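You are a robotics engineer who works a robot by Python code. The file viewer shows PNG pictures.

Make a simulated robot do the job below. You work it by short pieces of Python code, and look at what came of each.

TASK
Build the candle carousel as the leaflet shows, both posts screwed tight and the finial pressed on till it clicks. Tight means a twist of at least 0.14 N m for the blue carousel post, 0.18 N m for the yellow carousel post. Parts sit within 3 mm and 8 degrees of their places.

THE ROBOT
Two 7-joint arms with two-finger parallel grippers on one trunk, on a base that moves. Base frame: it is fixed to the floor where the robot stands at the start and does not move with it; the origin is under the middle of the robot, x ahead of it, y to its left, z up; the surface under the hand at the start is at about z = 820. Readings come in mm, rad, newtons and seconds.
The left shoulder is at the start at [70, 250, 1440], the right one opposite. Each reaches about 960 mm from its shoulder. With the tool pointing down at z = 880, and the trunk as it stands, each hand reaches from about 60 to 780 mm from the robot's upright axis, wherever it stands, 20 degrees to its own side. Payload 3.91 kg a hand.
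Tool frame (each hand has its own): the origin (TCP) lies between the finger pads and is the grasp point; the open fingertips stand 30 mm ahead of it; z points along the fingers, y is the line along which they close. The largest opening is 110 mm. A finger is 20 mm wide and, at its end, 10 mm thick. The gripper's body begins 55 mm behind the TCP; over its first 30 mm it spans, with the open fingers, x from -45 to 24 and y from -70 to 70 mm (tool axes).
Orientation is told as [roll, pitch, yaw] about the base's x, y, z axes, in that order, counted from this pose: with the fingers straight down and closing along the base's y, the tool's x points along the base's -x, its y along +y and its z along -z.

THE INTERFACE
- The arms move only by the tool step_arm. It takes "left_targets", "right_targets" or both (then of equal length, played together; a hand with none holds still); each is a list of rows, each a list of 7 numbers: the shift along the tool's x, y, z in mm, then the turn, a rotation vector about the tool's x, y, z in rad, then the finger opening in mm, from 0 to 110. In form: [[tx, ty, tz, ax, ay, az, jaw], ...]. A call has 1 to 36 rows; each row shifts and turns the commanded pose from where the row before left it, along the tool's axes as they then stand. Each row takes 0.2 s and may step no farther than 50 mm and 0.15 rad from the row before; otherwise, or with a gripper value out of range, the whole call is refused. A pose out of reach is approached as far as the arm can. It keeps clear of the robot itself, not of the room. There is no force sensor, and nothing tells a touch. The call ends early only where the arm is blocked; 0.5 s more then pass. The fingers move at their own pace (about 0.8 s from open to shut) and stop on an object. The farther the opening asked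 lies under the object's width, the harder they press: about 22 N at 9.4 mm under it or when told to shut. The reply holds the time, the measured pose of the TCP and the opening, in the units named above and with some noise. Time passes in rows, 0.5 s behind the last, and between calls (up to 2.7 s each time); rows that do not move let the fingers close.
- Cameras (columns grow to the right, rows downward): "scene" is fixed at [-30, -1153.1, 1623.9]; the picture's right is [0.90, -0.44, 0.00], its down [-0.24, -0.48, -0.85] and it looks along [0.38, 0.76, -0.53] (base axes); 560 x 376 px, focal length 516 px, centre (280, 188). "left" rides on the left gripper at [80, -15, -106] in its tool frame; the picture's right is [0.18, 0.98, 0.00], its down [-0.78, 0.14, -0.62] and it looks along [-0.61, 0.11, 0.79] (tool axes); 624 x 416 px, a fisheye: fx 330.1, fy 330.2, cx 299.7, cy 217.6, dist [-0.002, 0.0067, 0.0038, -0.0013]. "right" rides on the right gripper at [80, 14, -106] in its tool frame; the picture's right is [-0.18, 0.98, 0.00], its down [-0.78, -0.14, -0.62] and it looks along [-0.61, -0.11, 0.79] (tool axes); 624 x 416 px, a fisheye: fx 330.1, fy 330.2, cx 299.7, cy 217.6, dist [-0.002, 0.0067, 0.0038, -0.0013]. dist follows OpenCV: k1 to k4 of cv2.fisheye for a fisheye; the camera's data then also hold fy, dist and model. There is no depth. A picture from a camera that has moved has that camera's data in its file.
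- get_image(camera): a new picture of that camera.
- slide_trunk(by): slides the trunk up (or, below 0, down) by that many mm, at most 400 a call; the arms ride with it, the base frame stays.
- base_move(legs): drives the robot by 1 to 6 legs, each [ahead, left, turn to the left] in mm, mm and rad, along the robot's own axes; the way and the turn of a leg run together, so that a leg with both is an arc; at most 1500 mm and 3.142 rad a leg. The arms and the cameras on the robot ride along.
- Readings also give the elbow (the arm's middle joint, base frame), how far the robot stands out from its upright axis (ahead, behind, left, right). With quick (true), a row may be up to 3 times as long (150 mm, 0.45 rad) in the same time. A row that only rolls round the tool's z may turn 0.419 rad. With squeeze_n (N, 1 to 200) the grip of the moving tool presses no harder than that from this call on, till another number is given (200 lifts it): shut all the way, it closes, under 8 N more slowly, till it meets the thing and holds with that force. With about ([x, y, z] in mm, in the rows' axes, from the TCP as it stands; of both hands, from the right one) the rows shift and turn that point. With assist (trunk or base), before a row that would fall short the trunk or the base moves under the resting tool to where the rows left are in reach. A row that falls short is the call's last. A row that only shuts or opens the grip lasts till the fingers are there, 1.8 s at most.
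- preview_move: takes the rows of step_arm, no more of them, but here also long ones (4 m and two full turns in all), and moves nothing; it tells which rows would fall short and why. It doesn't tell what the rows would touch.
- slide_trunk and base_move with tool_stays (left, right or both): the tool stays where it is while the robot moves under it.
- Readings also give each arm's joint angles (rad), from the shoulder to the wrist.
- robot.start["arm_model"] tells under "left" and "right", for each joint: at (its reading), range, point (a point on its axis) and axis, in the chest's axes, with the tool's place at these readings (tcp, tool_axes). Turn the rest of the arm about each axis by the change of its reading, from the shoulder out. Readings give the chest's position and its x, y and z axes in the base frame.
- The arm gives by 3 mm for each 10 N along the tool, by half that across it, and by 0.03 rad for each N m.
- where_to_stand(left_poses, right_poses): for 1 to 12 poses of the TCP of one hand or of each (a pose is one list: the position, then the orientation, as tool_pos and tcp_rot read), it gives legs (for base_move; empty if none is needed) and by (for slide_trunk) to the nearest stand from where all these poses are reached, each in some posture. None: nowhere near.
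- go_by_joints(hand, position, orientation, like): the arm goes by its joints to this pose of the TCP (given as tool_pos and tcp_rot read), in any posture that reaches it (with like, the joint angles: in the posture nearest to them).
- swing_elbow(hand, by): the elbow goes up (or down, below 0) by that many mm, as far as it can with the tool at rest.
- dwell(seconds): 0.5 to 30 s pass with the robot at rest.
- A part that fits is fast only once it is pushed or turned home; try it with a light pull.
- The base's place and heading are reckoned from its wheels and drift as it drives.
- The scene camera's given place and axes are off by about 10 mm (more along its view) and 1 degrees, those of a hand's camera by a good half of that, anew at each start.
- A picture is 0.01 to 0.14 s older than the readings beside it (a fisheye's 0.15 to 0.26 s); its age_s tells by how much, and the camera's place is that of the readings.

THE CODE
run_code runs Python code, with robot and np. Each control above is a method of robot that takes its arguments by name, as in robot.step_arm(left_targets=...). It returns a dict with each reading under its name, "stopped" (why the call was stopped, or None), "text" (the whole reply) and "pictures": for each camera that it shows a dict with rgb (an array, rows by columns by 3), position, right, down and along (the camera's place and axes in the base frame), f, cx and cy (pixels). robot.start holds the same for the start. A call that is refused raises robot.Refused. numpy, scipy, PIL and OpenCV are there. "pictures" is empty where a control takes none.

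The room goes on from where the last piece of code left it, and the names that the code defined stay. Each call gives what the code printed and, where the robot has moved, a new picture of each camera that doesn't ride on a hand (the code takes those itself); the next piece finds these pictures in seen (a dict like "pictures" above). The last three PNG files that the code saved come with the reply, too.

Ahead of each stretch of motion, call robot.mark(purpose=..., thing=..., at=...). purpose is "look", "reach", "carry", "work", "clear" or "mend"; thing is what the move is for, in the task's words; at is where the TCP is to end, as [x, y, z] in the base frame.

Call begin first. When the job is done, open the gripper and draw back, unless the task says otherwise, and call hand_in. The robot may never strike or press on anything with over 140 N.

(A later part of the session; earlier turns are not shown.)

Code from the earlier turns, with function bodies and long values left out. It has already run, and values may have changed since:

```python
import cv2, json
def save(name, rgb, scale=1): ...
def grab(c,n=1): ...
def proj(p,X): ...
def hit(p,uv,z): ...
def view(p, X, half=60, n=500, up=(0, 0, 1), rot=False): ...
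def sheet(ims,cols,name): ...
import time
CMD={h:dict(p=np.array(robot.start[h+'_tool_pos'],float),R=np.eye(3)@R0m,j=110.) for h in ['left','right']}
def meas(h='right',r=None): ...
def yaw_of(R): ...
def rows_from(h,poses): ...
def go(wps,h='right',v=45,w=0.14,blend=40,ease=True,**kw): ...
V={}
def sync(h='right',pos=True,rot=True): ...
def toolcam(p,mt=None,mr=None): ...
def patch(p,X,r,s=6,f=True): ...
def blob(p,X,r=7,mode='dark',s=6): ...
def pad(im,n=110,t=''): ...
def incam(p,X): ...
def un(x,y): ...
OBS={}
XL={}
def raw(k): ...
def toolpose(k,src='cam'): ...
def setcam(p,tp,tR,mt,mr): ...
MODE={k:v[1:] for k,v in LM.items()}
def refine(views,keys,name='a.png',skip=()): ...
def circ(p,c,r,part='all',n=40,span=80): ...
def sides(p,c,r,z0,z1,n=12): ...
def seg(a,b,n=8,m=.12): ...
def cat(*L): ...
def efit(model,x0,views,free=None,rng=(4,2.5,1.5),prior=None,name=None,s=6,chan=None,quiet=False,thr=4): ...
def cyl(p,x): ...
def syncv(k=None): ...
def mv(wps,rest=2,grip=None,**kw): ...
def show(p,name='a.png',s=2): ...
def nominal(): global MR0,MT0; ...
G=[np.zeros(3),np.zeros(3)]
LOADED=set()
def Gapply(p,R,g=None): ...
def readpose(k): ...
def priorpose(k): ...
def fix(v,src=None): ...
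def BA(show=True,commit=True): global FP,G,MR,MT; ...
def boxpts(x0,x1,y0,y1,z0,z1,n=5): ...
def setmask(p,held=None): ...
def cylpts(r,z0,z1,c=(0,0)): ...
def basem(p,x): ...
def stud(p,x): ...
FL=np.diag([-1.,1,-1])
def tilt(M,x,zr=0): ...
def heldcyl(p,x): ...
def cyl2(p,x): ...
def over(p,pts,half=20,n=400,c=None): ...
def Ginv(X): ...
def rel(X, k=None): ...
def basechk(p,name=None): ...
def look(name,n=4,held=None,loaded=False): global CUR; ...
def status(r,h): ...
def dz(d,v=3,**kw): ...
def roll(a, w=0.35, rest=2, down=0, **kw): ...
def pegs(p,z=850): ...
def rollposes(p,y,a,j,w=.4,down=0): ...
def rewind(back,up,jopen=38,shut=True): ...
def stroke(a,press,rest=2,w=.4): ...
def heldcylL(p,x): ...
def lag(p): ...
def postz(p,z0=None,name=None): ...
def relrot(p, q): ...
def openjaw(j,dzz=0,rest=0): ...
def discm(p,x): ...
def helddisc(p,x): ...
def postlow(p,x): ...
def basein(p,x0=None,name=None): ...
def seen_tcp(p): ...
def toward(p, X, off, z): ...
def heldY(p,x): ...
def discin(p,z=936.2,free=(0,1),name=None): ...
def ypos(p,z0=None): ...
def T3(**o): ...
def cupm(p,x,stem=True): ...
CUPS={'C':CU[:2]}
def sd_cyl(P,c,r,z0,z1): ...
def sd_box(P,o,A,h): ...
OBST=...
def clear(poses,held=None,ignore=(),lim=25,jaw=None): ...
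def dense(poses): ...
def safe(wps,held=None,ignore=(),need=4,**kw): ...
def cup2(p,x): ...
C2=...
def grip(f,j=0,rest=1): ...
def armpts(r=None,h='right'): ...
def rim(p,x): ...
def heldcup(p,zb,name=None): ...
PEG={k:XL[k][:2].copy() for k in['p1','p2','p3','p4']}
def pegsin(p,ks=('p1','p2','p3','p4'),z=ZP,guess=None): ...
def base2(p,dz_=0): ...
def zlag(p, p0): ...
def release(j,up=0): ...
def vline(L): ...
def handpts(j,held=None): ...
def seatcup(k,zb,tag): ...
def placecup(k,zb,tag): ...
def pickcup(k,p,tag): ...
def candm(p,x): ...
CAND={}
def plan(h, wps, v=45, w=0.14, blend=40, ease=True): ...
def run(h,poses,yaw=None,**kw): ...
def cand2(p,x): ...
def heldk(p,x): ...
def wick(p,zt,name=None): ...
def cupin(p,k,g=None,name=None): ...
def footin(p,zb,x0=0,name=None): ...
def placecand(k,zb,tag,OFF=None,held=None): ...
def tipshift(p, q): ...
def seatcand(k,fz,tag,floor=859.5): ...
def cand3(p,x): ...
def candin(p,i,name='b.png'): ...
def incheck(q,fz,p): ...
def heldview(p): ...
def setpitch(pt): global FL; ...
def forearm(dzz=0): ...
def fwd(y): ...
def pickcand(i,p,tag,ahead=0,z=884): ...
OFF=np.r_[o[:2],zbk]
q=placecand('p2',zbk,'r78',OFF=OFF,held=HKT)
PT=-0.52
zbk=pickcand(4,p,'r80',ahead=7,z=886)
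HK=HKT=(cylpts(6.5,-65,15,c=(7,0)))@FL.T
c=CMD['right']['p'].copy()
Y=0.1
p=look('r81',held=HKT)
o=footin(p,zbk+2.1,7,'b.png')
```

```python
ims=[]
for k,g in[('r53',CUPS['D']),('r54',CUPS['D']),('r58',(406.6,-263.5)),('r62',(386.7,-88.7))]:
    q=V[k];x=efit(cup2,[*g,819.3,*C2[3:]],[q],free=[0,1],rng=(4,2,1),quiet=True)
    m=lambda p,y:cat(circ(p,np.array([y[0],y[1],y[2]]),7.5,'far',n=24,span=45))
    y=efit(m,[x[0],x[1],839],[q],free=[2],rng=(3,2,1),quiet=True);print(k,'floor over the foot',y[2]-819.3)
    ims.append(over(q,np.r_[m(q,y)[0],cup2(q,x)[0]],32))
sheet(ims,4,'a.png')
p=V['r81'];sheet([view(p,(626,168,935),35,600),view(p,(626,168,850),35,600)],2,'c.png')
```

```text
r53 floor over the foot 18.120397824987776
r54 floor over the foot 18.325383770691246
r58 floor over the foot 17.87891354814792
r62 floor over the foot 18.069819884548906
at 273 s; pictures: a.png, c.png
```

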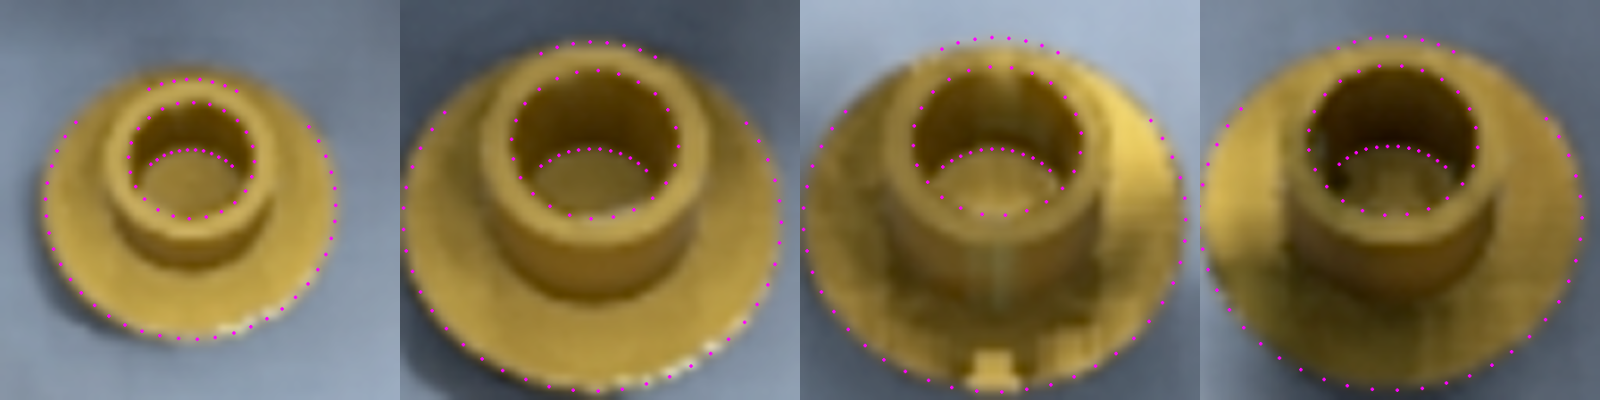

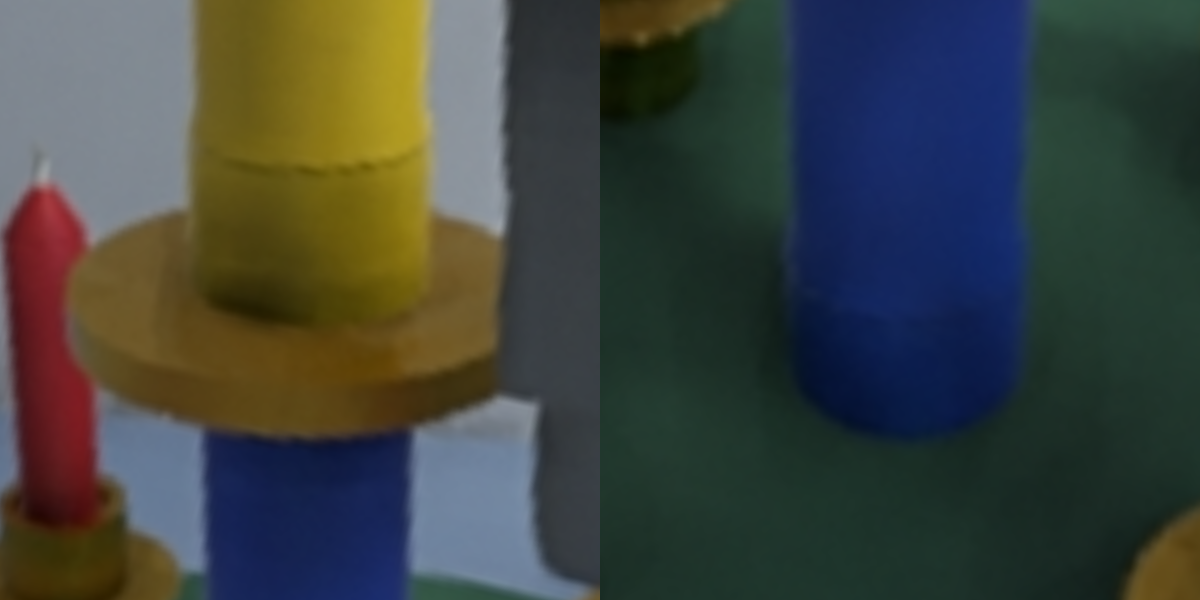

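```python
OFF=np.array([7.4,-.1,zbk])
q=placecand('p1',zbk,'r82',OFF=OFF,held=HKT);incheck(q,zbk,V['r82a'])
seatcand('p1',zbk,'r82',floor=854.8)
```

```text
foot [  7.4  -0.1 -63.3] cup [580.17 115.44] base [626.62 167.65]
  clearances {'disc': 18.5}
t=274.3 pos [572.3, 115.5, 940.3] rpy [-0.004, -0.518, 0.097] grip 12.4 q [ 1.12  0.36 -2.    1.81 -2.65  1.41 -1.02] el [ 622. -192. 1264.]
  r82a: TCP [572.6  114.81 941.28] read-cmd [-1.98  0.88 -1.46] rot [-2.68 -0.06 -3.36]
  cup now [580.96 116.34] by base [580.52 116.33] error [0.83 1.15]
t=275.5 pos [574.0, 115.3, 932.4] rpy [-0.002, -0.518, 0.097] grip 12.4 q [ 1.11  0.36 -2.    1.79 -2.66  1.39 -1.02] el [ 622. -196. 1262.]
  r82b: TCP [573.55 115.33 932.19] read-cmd [-0.86 -0.17  0.16] rot [-0.93  1.29 -2.54]
  moved minus commanded [ 1.33 -1.36  3.42] TCP over base 95.2
  foot z 868.8849260398217
t=277.0 pos [573.7, 114.9, 918.3] rpy [-0.003, -0.523, 0.094] grip 12.6 q [ 1.09  0.34 -2.01  1.75 -2.68  1.37 -1.01] el [ 619. -190. 1254.]
  r82c: TCP [573.56 115.77 917.97] read-cmd [-0.84  0.29  2.53] rot [-1.82 -3.46 -5.68]
  moved minus commanded [-1.35  1.21  2.57] TCP over base 81.17
  slid px 1 foot z 855.3616444569872
at 277 s; pictures: scene, c.png, a.png
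```

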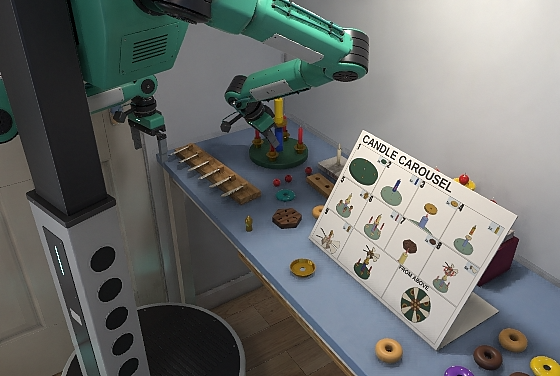

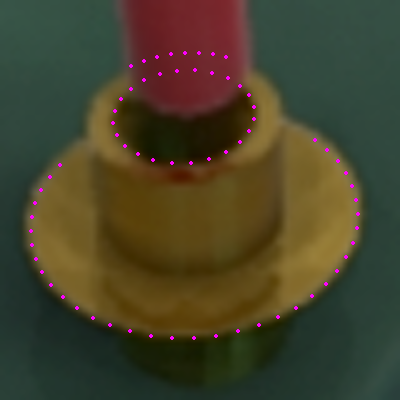

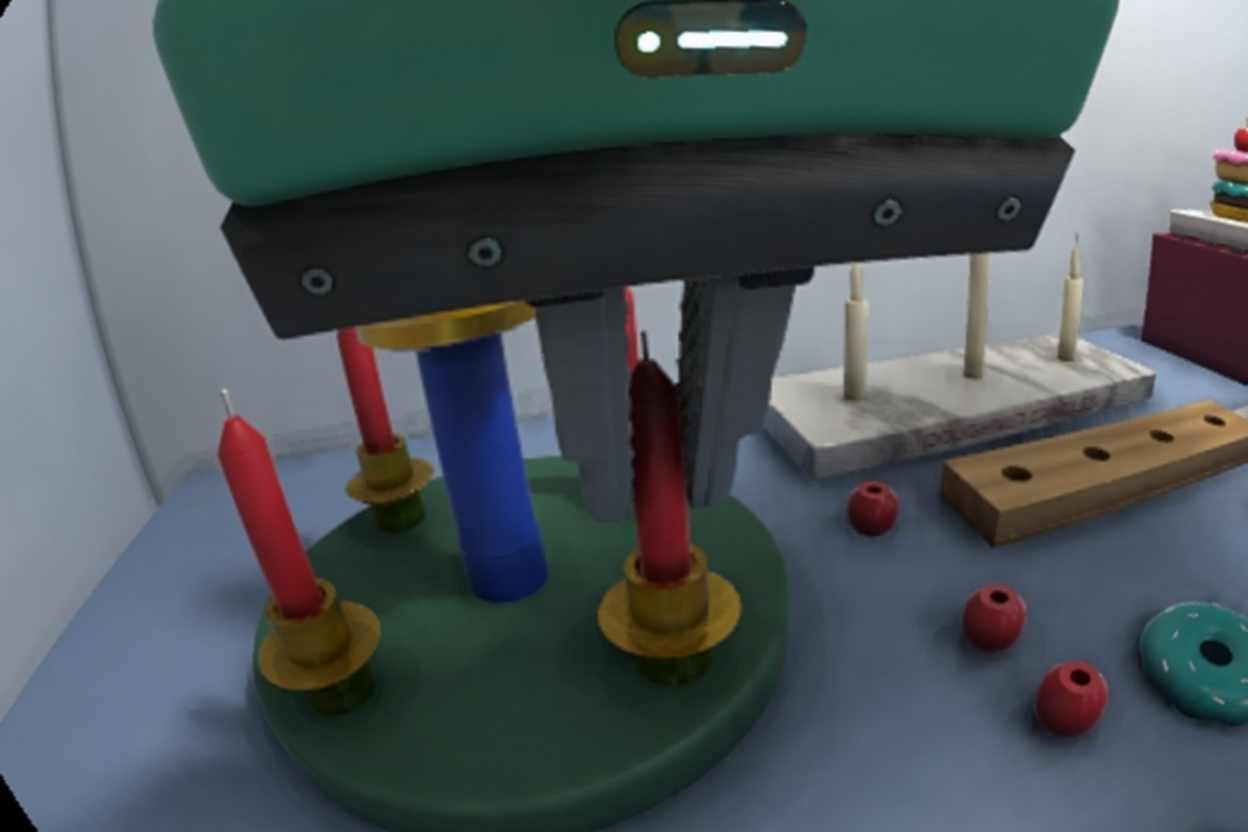

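```python
def hubm(p,x,slots=True,zb=None):
    cx,cy,zt,th,ap,hh,rs,sl,sw,rh=x[:10];c=np.array([cx,cy,zt]);L=[];d=p['position']-c
    for i in range(6):
        a=th+i*np.pi/3;u=np.array([np.cos(a),np.sin(a),0]);v=np.array([-u[1],u[0],0]);h=ap*np.tan(np.pi/6)
        z=np.array([0,0,-hh]) if u@d>ap else 0
        L.append(seg(c+u*ap-v*h+z,c+u*ap+v*h+z,8))
        if slots:
            for s in(-1,1): L.append(seg(c+u*(rs-sl)+v*s*sw,c+u*(rs+sl)+v*s*sw,4,.2));L.append(seg(c+u*(rs+s*sl)-v*sw,c+u*(rs+s*sl)+v*sw,2,.35))
    L.append(circ(p,c,rh,'all',n=12));return cat(*L)
HU=efit(hubm,[489.8,-163.2,832.8,np.radians(12),34,13.5,23.2,6.3,2,3.3],[V[k] for k in['r62','r58','r75','r79','r3b','r2']],rng=(3,2,1.2),name='b.png',thr=3)
print('angle',np.degrees(HU[3]))
robot.mark(purpose='clear',thing='red candle',at=[555,115,960])
release(24,up=2.5)
robot.mark(purpose='reach',thing='hub',at=[*HU[:2],850])
c=CMD['right']['p'].copy();Y=HU[3]-np.pi/6
r=safe([(c+[-35,-4,40],0.1,26,-.48),((495,-100,945),Y+.05,80,-.05),(Ginv((*HU[:2],895)),Y,84,0)],blend=35)
OBST['candp1']=lambda P:sd_cyl(P,PEG['p1'],7,860,934);setpitch(0)
p=look('r83');show(p)
x=efit(hubm,HU,[p],free=[0,1,3],rng=(5,2,1.2),name='c.png',thr=3)
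```

```text
fit [ 488.91 -164.65  834.32    0.19   34.13   15.77   22.99    5.75    1.98    3.03] med res 0.28 n ['87/132', '45/132', '43/132', '101/132', '132/132', '131/132']
angle 11.16077306890452
t=277.7 pos [572.9, 116.8, 916.6] rpy [-0.004, -0.52, 0.101] grip 24.4 q [ 1.09  0.34 -2.02  1.75 -2.68  1.37 -1.01] el [ 618. -189. 1255.]
  clearances {'cupp1': 16.9}
t=281.1 pos [489.4, -164.9, 893.0] rpy [0.0, 0.001, -0.332] grip 84.1 q [ 0.94  1.03 -2.03  2.08 -2.5   0.97 -0.97] el [ 556. -454. 1304.]
  r83: TCP [ 488.75 -164.33  894.09] read-cmd [-0.31  0.64 -1.81] rot [ 1.37 -0.37 -0.71]
fit [ 489.52 -164.76  834.32    0.2    34.13   15.77   22.99    5.75    1.98    3.03] med res 0.43 n ['122/132']
at 281 s; pictures: scene, b.png, a.png, c.png
```

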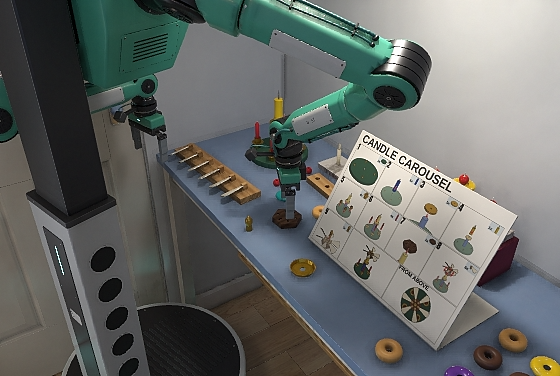

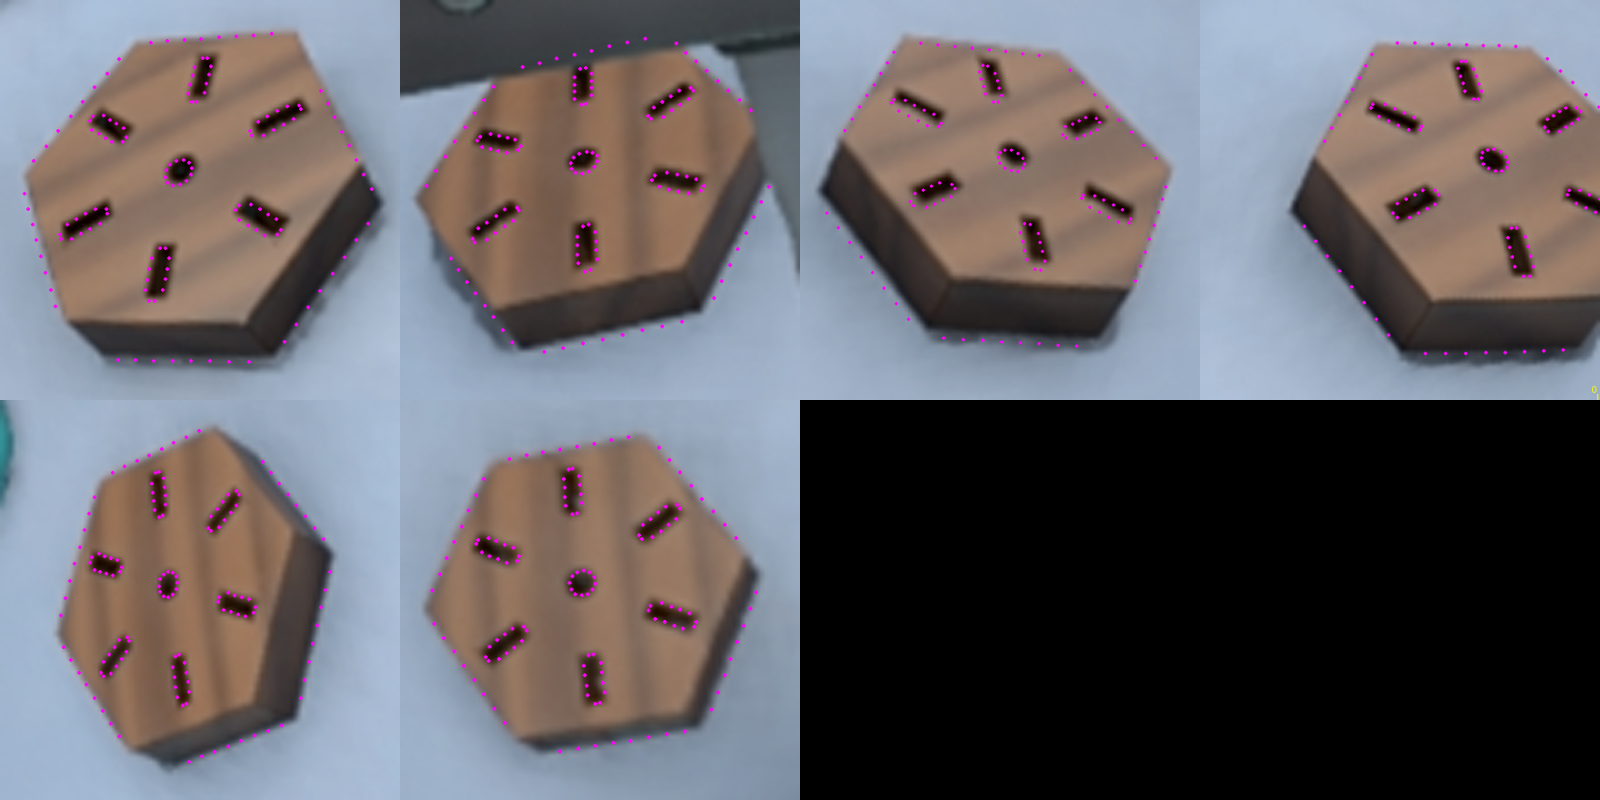

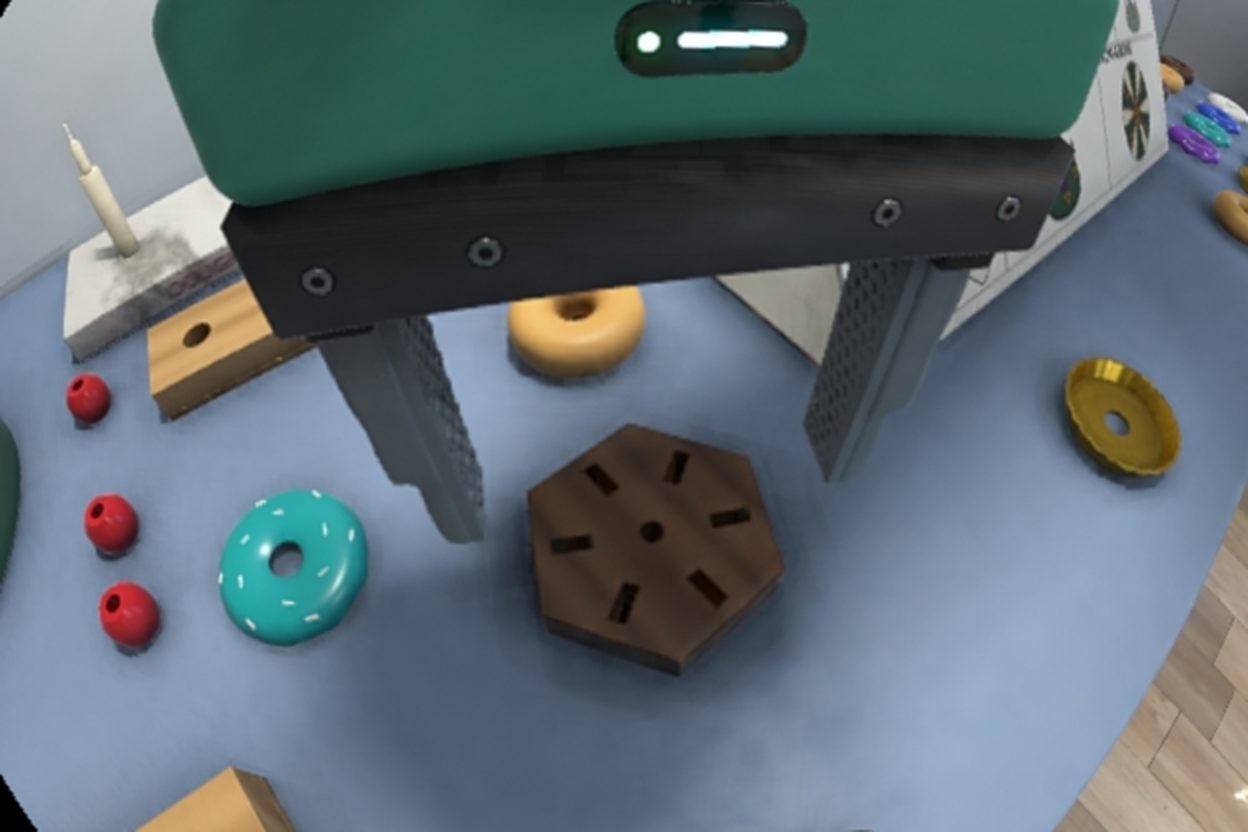

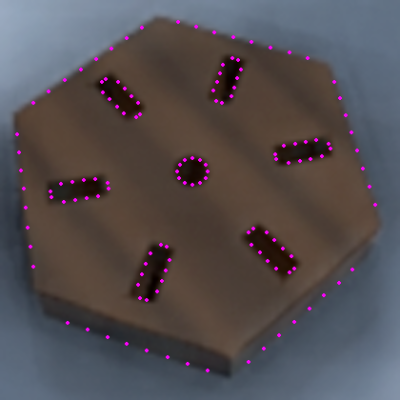

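```python
def unmasked(p,X,m=6):
    if not incam(p,X): return False
    u,v=proj(p,X).astype(int);return not p['mask'][max(0,v-m):v+m+1,max(0,u-m):u+m+1].any()
vs=['r24','r29','r30','r31','r56','r57c','r58','r62','r64','r66','r67','r69','r71','r75','r77','r79','r81','r82c','r83','r60','r73']
keys=['hub']+['s%d'%i for i in range(6)]+['b1','b2','b3']
ims=[];NEW={}
for vk in vs:
    q=V[vk]
    for k in keys:
        X=XL[k].copy()
        if not unmasked(q,X): continue
        d=q['position']-X
        if np.hypot(d[0],d[1])/d[2]>1.35: continue
        ok=True
        for it in range(2):
            u,o=blob(q,X,MODE[k][1]+(1 if k[0]!='s' else 1.5),'dark')
            if u is None: ok=False;break
            X=hit(q,u,X[2])
        if ok and np.linalg.norm(X-XL[k])<5: NEW[(vk,k)]=u;ims.append(pad(o,80,vk+k))
sheet(ims,18,'a.png');print(len(NEW))
```

```text
61
at 281 s; pictures: a.png
```

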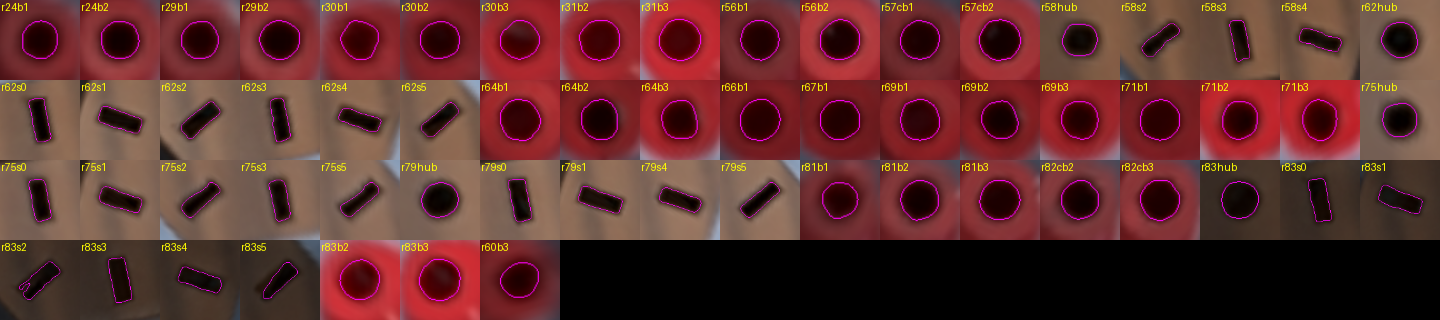

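```python
for k,u in NEW.items():
    if k not in[('r83','s2'),('r83','s5')]: OBS[k]=u
for v in['r0','r1','r2','r6','r7']:
    pass
SC=(1.1,.003);SR=(.7,.0013)
_L=set(LOADED);used=set(v for v,_ in OBS);LOADED|=set(V)-used
t0=time.time();G_old=[g.copy() for g in G];BA();print(time.time()-t0);LOADED=_L
for v in V: fix(v)
print({k:XL[k] for k in keys})
```

```text
cost 89.0 dof 338 mt [  83.57   17.88 -111.25] +- [0.4  0.25 0.48] drot [  4.69 -10.05   7.8 ] +- [1.02 1.8  0.79] fp [-0.75  0.04  0.93] G [-1.43  0.64 -2.13] [-2.14  0.89 -0.82]
r0 vs read [1.5 2.  0.5] [-0.1 -0.2  0.9] vs cmd  rms 0.19 []
r1 vs read [-0.8 -0.2  0.3] [ 0.2  0.5 -0.4] vs cmd  rms 0.29 [('lBL', [1.2, 0.2])]
r2 vs read [ 0.2  0.5 -0.5] [0.1 0.8 0.3] vs cmd  rms 0.1 []
r3b vs read [-0.3 -0.3 -0.4] [-0.6  0.2  0.2] vs cmd  rms 0.18 []
r4 vs read [-0.3  0.9  1.1] [ 1.2 -0.2  0.1] vs cmd  rms 0.22 []
r5 vs read [ 0.4 -0.6 -0.2] [-0.3  0.4 -0.8] vs cmd [ 1.3  0.3  1.5  2.2 -3.   0.8] rms 0.14 []
r6 vs read [0.1 0.7 0. ] [-0.3 -0.1  0.4] vs cmd [ 1.2 -1.2  0.5  2.  -1.4 -0.5] rms 0.07 []
r7 vs read [-0.7  0.6 -0.2] [-0.2  0.1 -0.4] vs cmd [ 0.7 -0.8  0.7  2.1  0.8  1.6] rms 0.09 []
r18 vs read [ 0.  -0.2  0.2] [ 0.3 -0.6  0.9] vs cmd [-0.8 -0.  -0.  -1.6  3.4 -4.6] rms 0.04 []
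r24 vs read [ 0.7 -0.2  0.3] [0.  0.  0.4] vs cmd [ 0.2  1.5 -0.6  1.1 -2.4  0.4] rms 0.1 []
r29 vs read [ 0.4 -0.   0.3] [-0.   0.4 -0.1] vs cmd [-1.  -0.3 -0.5 -0.5 -1.9  0.7] rms 0.03 []
r30 vs read [ 0.5 -1.  -0.8] [-0.9  0.3  0.4] vs cmd [ 0.2 -0.6  0.7  0.5 -3.2 -3.7] rms 0.09 []
r31 vs read [-0.3  0.  -0. ] [0.6 0.7 0.5] vs cmd [-0.3  0.1 -0.4 -3.7 -3.3 -1.8] rms 0.05 []
r56 vs read [-1.2  0.8 -0.1] [ 0.8  0.2 -0.1] vs cmd [ 1.4 -1.1 -1.3 -2.7  1.1 -0.1] rms 0.1 []
r57c vs read [-0.1 -0.  -0.2] [0.  0.1 0. ] vs cmd  rms 0.05 []
r58 vs read [ 0.   0.2 -0.1] [ 0.5 -0.1 -0.6] vs cmd [-0.7 -0.5 -0.  -3.1  1.1  3.3] rms 0.06 []
r60 vs read [ 0.4 -0.7  0.5] [-0.7  0.3 -0.5] vs cmd [-0.6  0.7  0.2  0.9 -1.5  3.8] rms 0.13 []
r62 vs read [ 0.5  1.1 -0.9] [-0.3 -0.8  0.5] vs cmd [ 1.  -0.9  1.1  3.2  3.7  0.2] rms 0.08 []
r64 vs read [ 0.7 -0.3 -0.2] [ 0.3 -0.1 -0.3] vs cmd [-1.9 -0.6 -0.7 -1.2 -1.4  1.6] rms 0.14 []
r66 vs read [-0.9 -0.8 -0.3] [-0.3 -0.6  0.1] vs cmd [ 2.  -1.  -0.3 -1.   3.5 -0.6] rms 0.17 []
r67 vs read [0.2 0.6 0.4] [ 0.  -0.4  0.2] vs cmd [ 0.6  0.6 -0.4  0.8  1.7 -1.2] rms 0.1 []
r69 vs read [ 0.3 -0.3  0. ] [0.3 0.8 0.3] vs cmd [-0.8  1.3  1.4 -2.7 -1.9 -1.5] rms 0.16 []
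r71 vs read [-0.2  0.5 -0.1] [ 0.2  0.3 -0.1] vs cmd [-1.3  1.2  0.8  1.4 -0.6  0.2] rms 0.13 []
r75 vs read [0.4 0.2 0.4] [-0.2 -1.   0. ] vs cmd [ 0.3  0.1 -2.4  2.1  2.9 -0.3] rms 0.06 []
r79 vs read [ 0.5 -0.4 -0.3] [-0.6  0.  -0.4] vs cmd [-1.5  0.5  1.4  3.2  1.   2.4] rms 0.06 []
r81 vs read [-0.2 -0.   0.4] [ 0.2 -0.3  0.5] vs cmd [-0.6  0.8 -0.2 -0.8  0.1 -3.7] rms 0.21 []
r82c vs read [-0.  -0.5  0.8] [-0.4 -0.   0.1] vs cmd  rms 0.16 []
r83 vs read [-0.1 -0.4 -0.5] [-0.7  0.2 -0.1] vs cmd [ 0.4 -0.1 -1.8  1.4 -0.1 -1.7] rms 0.09 []
finger [[0.1, -0.1], [-0.3, 0.1], [-0.1, 0.3], [-0.2, -0.3], [0.4, -0.0], [0.1, 0.1]]
22.381181478500366
{'hub': array([ 488.43, -163.99,  835.05]), 's0': array([ 511.1 , -159.49,  835.19]), 's1': array([ 495.94, -142.16,  835.19]), 's2': array([ 473.23, -146.72,  835.14]), 's3': array([ 465.83, -168.51,  835.09]), 's4': array([ 481.06, -185.82,  835.  ]), 's5': array([ 503.48, -181.34,  835.05]), 'b1': array([657.47,  27.33, 837.84]), 'b2': array([581.5 ,  12.05, 838.06]), 'b3': array([540.58,   6.4 , 838.15])}
at 281 s; pictures: none, as the robot has not moved
```

```python
import inspect
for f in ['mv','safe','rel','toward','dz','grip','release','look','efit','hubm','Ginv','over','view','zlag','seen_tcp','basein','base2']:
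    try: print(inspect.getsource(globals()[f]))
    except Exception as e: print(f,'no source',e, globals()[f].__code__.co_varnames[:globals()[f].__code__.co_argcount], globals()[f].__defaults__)
print(HU, CMD['right'], OBST.keys())
```

```text
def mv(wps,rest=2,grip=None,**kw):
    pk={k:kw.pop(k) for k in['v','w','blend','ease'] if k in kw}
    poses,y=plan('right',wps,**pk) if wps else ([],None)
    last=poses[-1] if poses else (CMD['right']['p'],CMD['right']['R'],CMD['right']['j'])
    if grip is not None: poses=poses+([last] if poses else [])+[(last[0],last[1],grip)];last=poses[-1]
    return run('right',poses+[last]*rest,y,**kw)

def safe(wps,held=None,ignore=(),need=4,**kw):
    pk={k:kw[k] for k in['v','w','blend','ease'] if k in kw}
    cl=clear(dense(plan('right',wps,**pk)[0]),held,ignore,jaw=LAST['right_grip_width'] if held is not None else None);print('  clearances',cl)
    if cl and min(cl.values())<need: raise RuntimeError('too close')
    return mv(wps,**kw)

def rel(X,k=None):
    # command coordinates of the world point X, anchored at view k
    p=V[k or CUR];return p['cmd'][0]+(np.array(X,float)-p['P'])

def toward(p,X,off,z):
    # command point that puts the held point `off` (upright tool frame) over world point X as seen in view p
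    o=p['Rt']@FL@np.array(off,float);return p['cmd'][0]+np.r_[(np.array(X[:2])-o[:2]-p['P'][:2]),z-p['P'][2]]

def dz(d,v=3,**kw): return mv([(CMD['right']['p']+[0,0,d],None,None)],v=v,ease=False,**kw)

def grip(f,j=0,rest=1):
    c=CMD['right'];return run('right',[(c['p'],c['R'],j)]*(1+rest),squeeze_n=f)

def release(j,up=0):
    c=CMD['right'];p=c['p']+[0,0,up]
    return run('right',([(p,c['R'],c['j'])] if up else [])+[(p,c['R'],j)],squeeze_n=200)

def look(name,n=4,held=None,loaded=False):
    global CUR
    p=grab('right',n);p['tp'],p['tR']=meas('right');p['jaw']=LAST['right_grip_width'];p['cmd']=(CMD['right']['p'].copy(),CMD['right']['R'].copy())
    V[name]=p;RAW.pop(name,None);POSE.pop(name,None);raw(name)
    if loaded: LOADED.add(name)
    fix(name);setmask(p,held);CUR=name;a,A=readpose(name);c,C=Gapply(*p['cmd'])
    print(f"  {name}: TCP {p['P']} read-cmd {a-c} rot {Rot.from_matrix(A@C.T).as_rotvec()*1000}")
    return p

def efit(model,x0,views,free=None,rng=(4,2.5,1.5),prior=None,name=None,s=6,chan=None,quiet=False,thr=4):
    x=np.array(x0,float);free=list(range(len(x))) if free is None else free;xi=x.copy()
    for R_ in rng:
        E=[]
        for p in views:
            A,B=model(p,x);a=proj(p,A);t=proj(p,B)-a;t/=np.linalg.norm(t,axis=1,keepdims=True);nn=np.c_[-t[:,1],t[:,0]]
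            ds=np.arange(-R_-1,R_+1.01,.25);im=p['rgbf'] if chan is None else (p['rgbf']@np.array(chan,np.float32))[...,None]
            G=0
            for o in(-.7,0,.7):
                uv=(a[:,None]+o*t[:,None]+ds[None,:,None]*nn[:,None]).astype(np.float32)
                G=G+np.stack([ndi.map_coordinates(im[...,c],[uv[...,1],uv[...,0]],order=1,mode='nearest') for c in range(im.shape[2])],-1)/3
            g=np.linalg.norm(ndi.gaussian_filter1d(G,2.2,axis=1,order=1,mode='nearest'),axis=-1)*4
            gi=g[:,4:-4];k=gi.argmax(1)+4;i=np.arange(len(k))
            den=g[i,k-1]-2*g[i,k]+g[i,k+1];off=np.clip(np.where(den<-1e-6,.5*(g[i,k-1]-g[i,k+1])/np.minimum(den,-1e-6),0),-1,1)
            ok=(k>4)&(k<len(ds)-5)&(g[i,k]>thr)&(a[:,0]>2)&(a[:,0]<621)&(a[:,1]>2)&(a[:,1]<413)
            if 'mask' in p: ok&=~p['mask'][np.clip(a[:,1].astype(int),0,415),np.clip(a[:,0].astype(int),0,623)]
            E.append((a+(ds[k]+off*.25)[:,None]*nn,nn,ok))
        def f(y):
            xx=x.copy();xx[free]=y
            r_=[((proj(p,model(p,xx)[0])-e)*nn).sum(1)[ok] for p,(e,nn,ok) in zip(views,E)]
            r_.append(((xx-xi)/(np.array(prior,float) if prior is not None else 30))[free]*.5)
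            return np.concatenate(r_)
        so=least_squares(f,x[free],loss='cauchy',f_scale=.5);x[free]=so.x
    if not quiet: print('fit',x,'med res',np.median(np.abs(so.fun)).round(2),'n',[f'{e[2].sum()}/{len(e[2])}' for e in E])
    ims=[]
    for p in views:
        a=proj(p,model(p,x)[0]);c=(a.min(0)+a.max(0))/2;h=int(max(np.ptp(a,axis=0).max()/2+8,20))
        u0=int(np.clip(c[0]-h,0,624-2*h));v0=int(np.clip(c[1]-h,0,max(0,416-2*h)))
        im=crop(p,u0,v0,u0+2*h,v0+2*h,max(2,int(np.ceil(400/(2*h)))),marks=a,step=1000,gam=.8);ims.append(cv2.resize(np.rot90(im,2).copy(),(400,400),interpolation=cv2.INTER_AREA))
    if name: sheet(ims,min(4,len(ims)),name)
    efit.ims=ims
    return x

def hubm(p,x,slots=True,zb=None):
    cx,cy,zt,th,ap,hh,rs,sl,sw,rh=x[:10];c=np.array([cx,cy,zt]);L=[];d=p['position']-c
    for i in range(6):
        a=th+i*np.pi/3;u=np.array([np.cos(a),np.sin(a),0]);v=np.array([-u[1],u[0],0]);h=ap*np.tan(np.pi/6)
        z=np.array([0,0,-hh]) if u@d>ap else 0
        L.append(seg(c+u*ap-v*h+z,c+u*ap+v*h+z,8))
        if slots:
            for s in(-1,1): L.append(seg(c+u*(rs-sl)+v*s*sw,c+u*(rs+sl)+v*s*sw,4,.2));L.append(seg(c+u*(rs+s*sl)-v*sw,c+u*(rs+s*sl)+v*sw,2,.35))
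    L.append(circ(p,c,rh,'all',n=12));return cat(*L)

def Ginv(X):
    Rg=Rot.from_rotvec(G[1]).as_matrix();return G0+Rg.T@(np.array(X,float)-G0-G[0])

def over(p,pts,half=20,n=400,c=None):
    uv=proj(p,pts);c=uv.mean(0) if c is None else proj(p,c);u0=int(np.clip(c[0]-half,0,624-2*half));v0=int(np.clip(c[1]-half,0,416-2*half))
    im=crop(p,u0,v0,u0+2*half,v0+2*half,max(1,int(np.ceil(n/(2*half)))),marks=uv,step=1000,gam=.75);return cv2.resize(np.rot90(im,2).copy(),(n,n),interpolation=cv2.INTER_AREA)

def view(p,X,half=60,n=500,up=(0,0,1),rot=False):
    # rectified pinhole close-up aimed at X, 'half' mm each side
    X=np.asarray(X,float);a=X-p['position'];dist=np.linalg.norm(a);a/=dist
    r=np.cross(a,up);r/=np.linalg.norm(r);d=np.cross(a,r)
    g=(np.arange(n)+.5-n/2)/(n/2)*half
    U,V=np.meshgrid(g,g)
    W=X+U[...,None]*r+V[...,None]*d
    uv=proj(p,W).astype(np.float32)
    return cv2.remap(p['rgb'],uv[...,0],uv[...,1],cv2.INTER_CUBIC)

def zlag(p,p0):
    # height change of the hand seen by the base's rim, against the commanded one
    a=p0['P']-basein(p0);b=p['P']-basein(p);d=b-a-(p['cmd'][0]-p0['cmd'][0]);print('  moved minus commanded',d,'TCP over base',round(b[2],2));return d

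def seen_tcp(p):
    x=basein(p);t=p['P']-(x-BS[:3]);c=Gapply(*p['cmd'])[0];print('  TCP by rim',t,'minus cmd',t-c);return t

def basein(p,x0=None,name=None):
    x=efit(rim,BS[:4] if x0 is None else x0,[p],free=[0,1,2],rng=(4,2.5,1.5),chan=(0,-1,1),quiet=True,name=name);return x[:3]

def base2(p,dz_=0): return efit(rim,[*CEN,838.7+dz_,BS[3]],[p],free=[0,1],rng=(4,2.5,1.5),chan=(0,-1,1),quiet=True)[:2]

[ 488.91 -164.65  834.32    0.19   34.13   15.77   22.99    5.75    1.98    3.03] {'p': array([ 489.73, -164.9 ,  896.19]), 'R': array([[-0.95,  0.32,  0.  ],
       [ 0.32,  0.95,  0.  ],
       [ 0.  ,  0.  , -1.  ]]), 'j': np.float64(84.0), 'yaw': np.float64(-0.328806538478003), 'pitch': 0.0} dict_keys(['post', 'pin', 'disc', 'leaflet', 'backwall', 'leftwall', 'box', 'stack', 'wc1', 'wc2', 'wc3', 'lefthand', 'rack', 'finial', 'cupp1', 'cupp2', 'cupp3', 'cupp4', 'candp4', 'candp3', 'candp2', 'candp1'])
at 281 s; pictures: none, as the robot has not moved
```

```python
p=V['r83'];print(p['P'],p['cmd'][0],Gapply(*p['cmd'])[0])
HU2=efit(hubm,HU,[p],free=[0,1,3],name='hubfit')
show(p,'r83s')
print([k for k in V.keys()])
import glob,os
print(sorted(glob.glob('*.png'),key=os.path.getmtime)[-60:], os.getcwd())
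```

```text
[ 488.54 -164.42  892.66] [ 489.73 -164.9   896.19] [ 488.12 -164.33  894.46]
fit [ 488.7  -164.38  834.32    0.2    34.13   15.77   22.99    5.75    1.98    3.03] med res 0.37 n ['131/132']
Traceback (most recent call last):
  File "code108", line 2, in <module>
    HU2=efit(hubm,HU,[p],free=[0,1,3],name='hubfit')
  File "code19", line 49, in efit
    if name: sheet(ims,min(4,len(ims)),name)
             ~~~~~^^^^^^^^^^^^^^^^^^^^^^^^^^
  File "code4", line 15, in sheet
    save(name,o)
    ~~~~^^^^^^^^
  File "code1", line 7, in save
    im.save(name)
    ~~~~~~~^^^^^^
ValueError: unknown file extension:
at 281 s; pictures: none, as the robot has not moved
```

```python
HU2=efit(hubm,HU,[p],free=[0,1,3],name='hubfit.png')
show(p,'r83s.png')
print([k for k in V.keys()])
import glob,os
print(sorted(glob.glob('*.png'),key=os.path.getmtime), os.getcwd())
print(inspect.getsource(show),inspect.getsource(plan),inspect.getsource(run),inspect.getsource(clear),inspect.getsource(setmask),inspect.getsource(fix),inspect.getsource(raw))
```

```text
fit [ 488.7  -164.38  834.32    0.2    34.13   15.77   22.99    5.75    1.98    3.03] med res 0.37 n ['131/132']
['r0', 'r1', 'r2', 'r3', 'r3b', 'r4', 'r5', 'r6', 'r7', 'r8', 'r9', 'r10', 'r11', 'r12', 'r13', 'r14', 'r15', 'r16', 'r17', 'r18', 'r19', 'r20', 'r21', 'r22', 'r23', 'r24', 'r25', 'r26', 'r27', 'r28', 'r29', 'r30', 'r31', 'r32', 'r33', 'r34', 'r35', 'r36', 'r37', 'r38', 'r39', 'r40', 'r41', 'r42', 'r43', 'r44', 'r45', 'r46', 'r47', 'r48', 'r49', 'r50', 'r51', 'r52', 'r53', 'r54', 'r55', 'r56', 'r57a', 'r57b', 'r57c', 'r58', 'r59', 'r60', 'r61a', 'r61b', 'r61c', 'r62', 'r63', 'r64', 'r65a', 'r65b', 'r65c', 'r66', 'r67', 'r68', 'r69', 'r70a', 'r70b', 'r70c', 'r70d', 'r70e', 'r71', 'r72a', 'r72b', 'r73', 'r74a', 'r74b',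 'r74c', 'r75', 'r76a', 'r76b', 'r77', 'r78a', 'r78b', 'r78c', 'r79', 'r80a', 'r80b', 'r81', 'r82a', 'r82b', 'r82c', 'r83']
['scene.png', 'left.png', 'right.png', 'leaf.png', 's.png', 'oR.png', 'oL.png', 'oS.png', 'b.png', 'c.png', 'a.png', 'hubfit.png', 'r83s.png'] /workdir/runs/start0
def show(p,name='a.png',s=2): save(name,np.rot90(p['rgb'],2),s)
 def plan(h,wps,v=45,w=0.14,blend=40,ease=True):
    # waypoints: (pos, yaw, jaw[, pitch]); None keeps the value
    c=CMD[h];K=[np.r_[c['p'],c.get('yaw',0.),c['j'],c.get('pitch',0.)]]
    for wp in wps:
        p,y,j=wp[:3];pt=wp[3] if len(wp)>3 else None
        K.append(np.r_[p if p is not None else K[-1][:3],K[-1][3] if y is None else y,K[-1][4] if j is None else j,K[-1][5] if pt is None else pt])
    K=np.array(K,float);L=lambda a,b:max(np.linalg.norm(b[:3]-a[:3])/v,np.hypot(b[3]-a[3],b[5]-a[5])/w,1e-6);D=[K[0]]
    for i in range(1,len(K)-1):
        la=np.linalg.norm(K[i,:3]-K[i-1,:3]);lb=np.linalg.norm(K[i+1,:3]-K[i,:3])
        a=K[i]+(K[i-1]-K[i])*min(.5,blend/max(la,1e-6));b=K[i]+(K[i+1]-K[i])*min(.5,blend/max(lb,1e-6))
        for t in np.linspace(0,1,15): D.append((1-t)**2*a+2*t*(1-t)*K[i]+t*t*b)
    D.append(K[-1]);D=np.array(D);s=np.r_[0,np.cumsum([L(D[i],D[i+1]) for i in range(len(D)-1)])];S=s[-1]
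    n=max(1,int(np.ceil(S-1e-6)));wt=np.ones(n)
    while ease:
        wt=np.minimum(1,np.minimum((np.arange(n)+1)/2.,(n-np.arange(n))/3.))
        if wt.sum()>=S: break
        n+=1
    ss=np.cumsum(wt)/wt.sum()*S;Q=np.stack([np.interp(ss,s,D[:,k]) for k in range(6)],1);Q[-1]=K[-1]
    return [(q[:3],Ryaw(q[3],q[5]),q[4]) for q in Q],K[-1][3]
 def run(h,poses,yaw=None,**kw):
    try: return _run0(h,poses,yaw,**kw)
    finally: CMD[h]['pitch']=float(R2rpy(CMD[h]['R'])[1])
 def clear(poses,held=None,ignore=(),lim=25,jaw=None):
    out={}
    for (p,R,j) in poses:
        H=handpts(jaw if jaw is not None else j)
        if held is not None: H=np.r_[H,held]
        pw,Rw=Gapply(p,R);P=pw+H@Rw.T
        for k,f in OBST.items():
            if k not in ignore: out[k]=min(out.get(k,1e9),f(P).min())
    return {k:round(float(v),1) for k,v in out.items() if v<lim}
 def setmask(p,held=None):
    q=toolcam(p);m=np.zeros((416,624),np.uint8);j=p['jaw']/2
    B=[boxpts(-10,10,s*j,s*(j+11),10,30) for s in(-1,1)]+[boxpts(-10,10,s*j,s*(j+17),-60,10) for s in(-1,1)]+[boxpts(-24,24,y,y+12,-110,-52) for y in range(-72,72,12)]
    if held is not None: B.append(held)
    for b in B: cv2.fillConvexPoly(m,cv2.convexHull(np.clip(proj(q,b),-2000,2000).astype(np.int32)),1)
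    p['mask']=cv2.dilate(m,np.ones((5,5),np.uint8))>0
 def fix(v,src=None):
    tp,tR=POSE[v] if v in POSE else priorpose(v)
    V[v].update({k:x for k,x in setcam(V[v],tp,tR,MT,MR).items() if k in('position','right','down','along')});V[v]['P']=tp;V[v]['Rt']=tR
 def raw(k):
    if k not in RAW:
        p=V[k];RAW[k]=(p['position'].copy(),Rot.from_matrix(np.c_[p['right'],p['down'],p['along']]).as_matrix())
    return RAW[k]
at 281 s; pictures: hubfit.png, r83s.png
```

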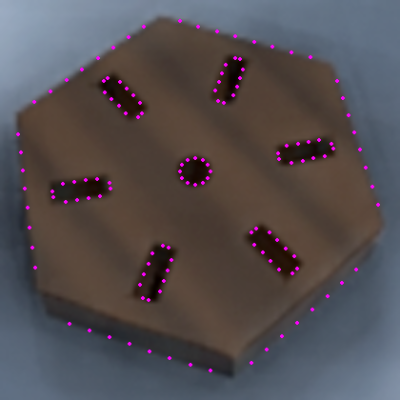

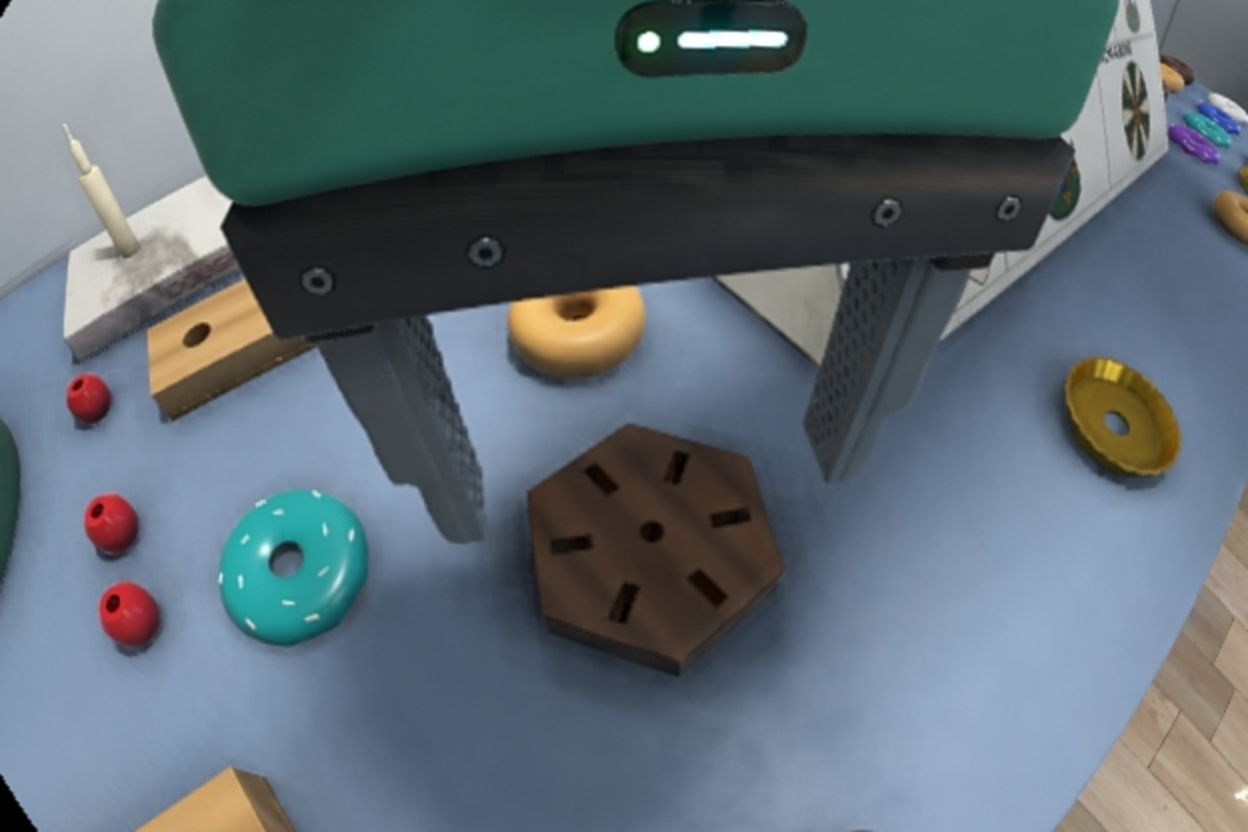

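View /workdir/runs/start0/leaf.png

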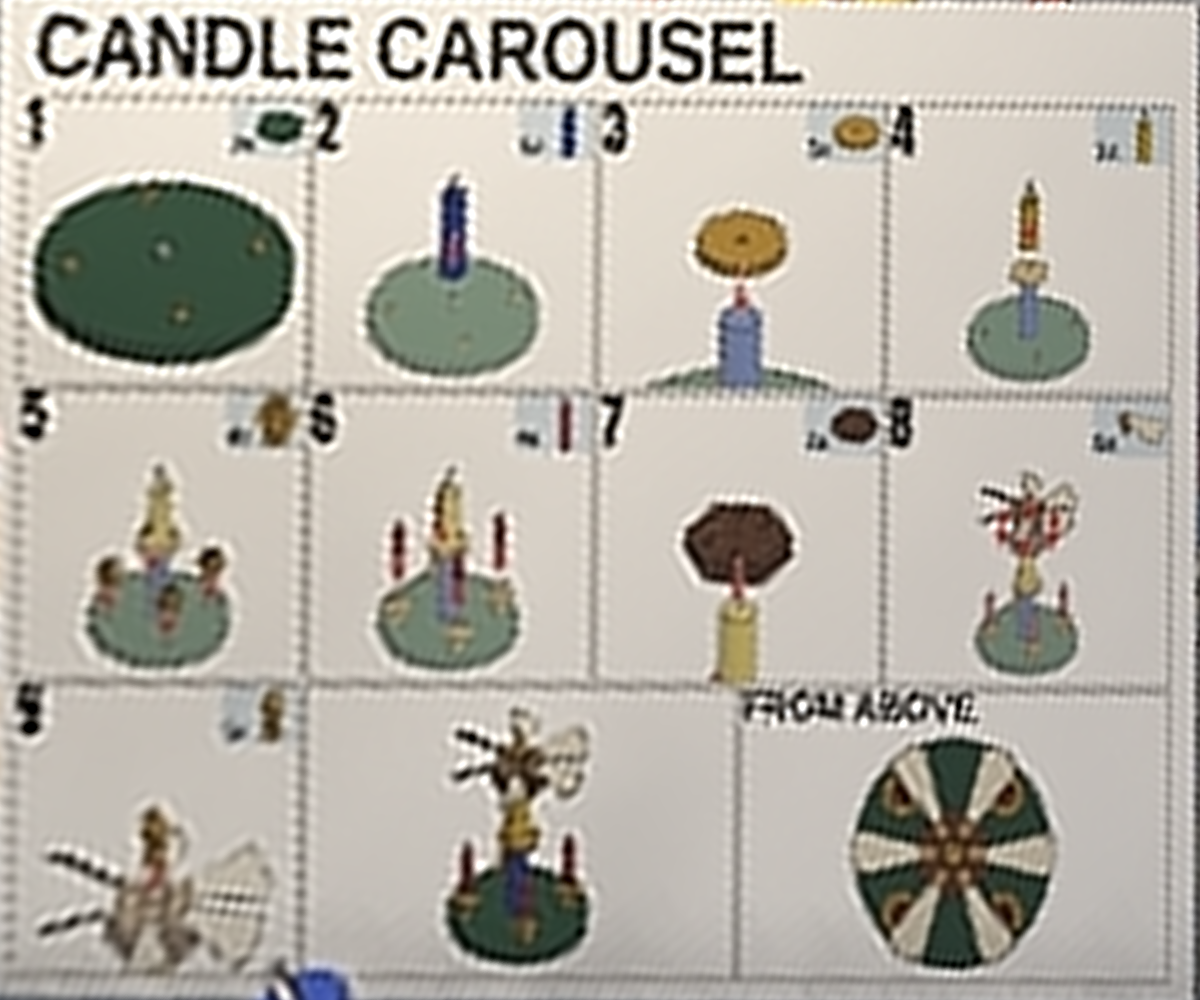

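```python
s_=grab('scene',4);save('s.png',s_['rgb'],2)
ims=[]
for k in ['r77','r78c','r80a','r80b','r81','r82a','r82b','r82c','r71','r69','r64','r60']:
    ims.append(cv2.resize(np.rot90(V[k]['rgb'],2).copy(),(624,416)));cv2.putText(ims[-1],k,(10,30),0,1,(255,0,0),2)
sheet(ims,3,'a.png')
```

```text
at 281 s; pictures: s.png, a.png
```

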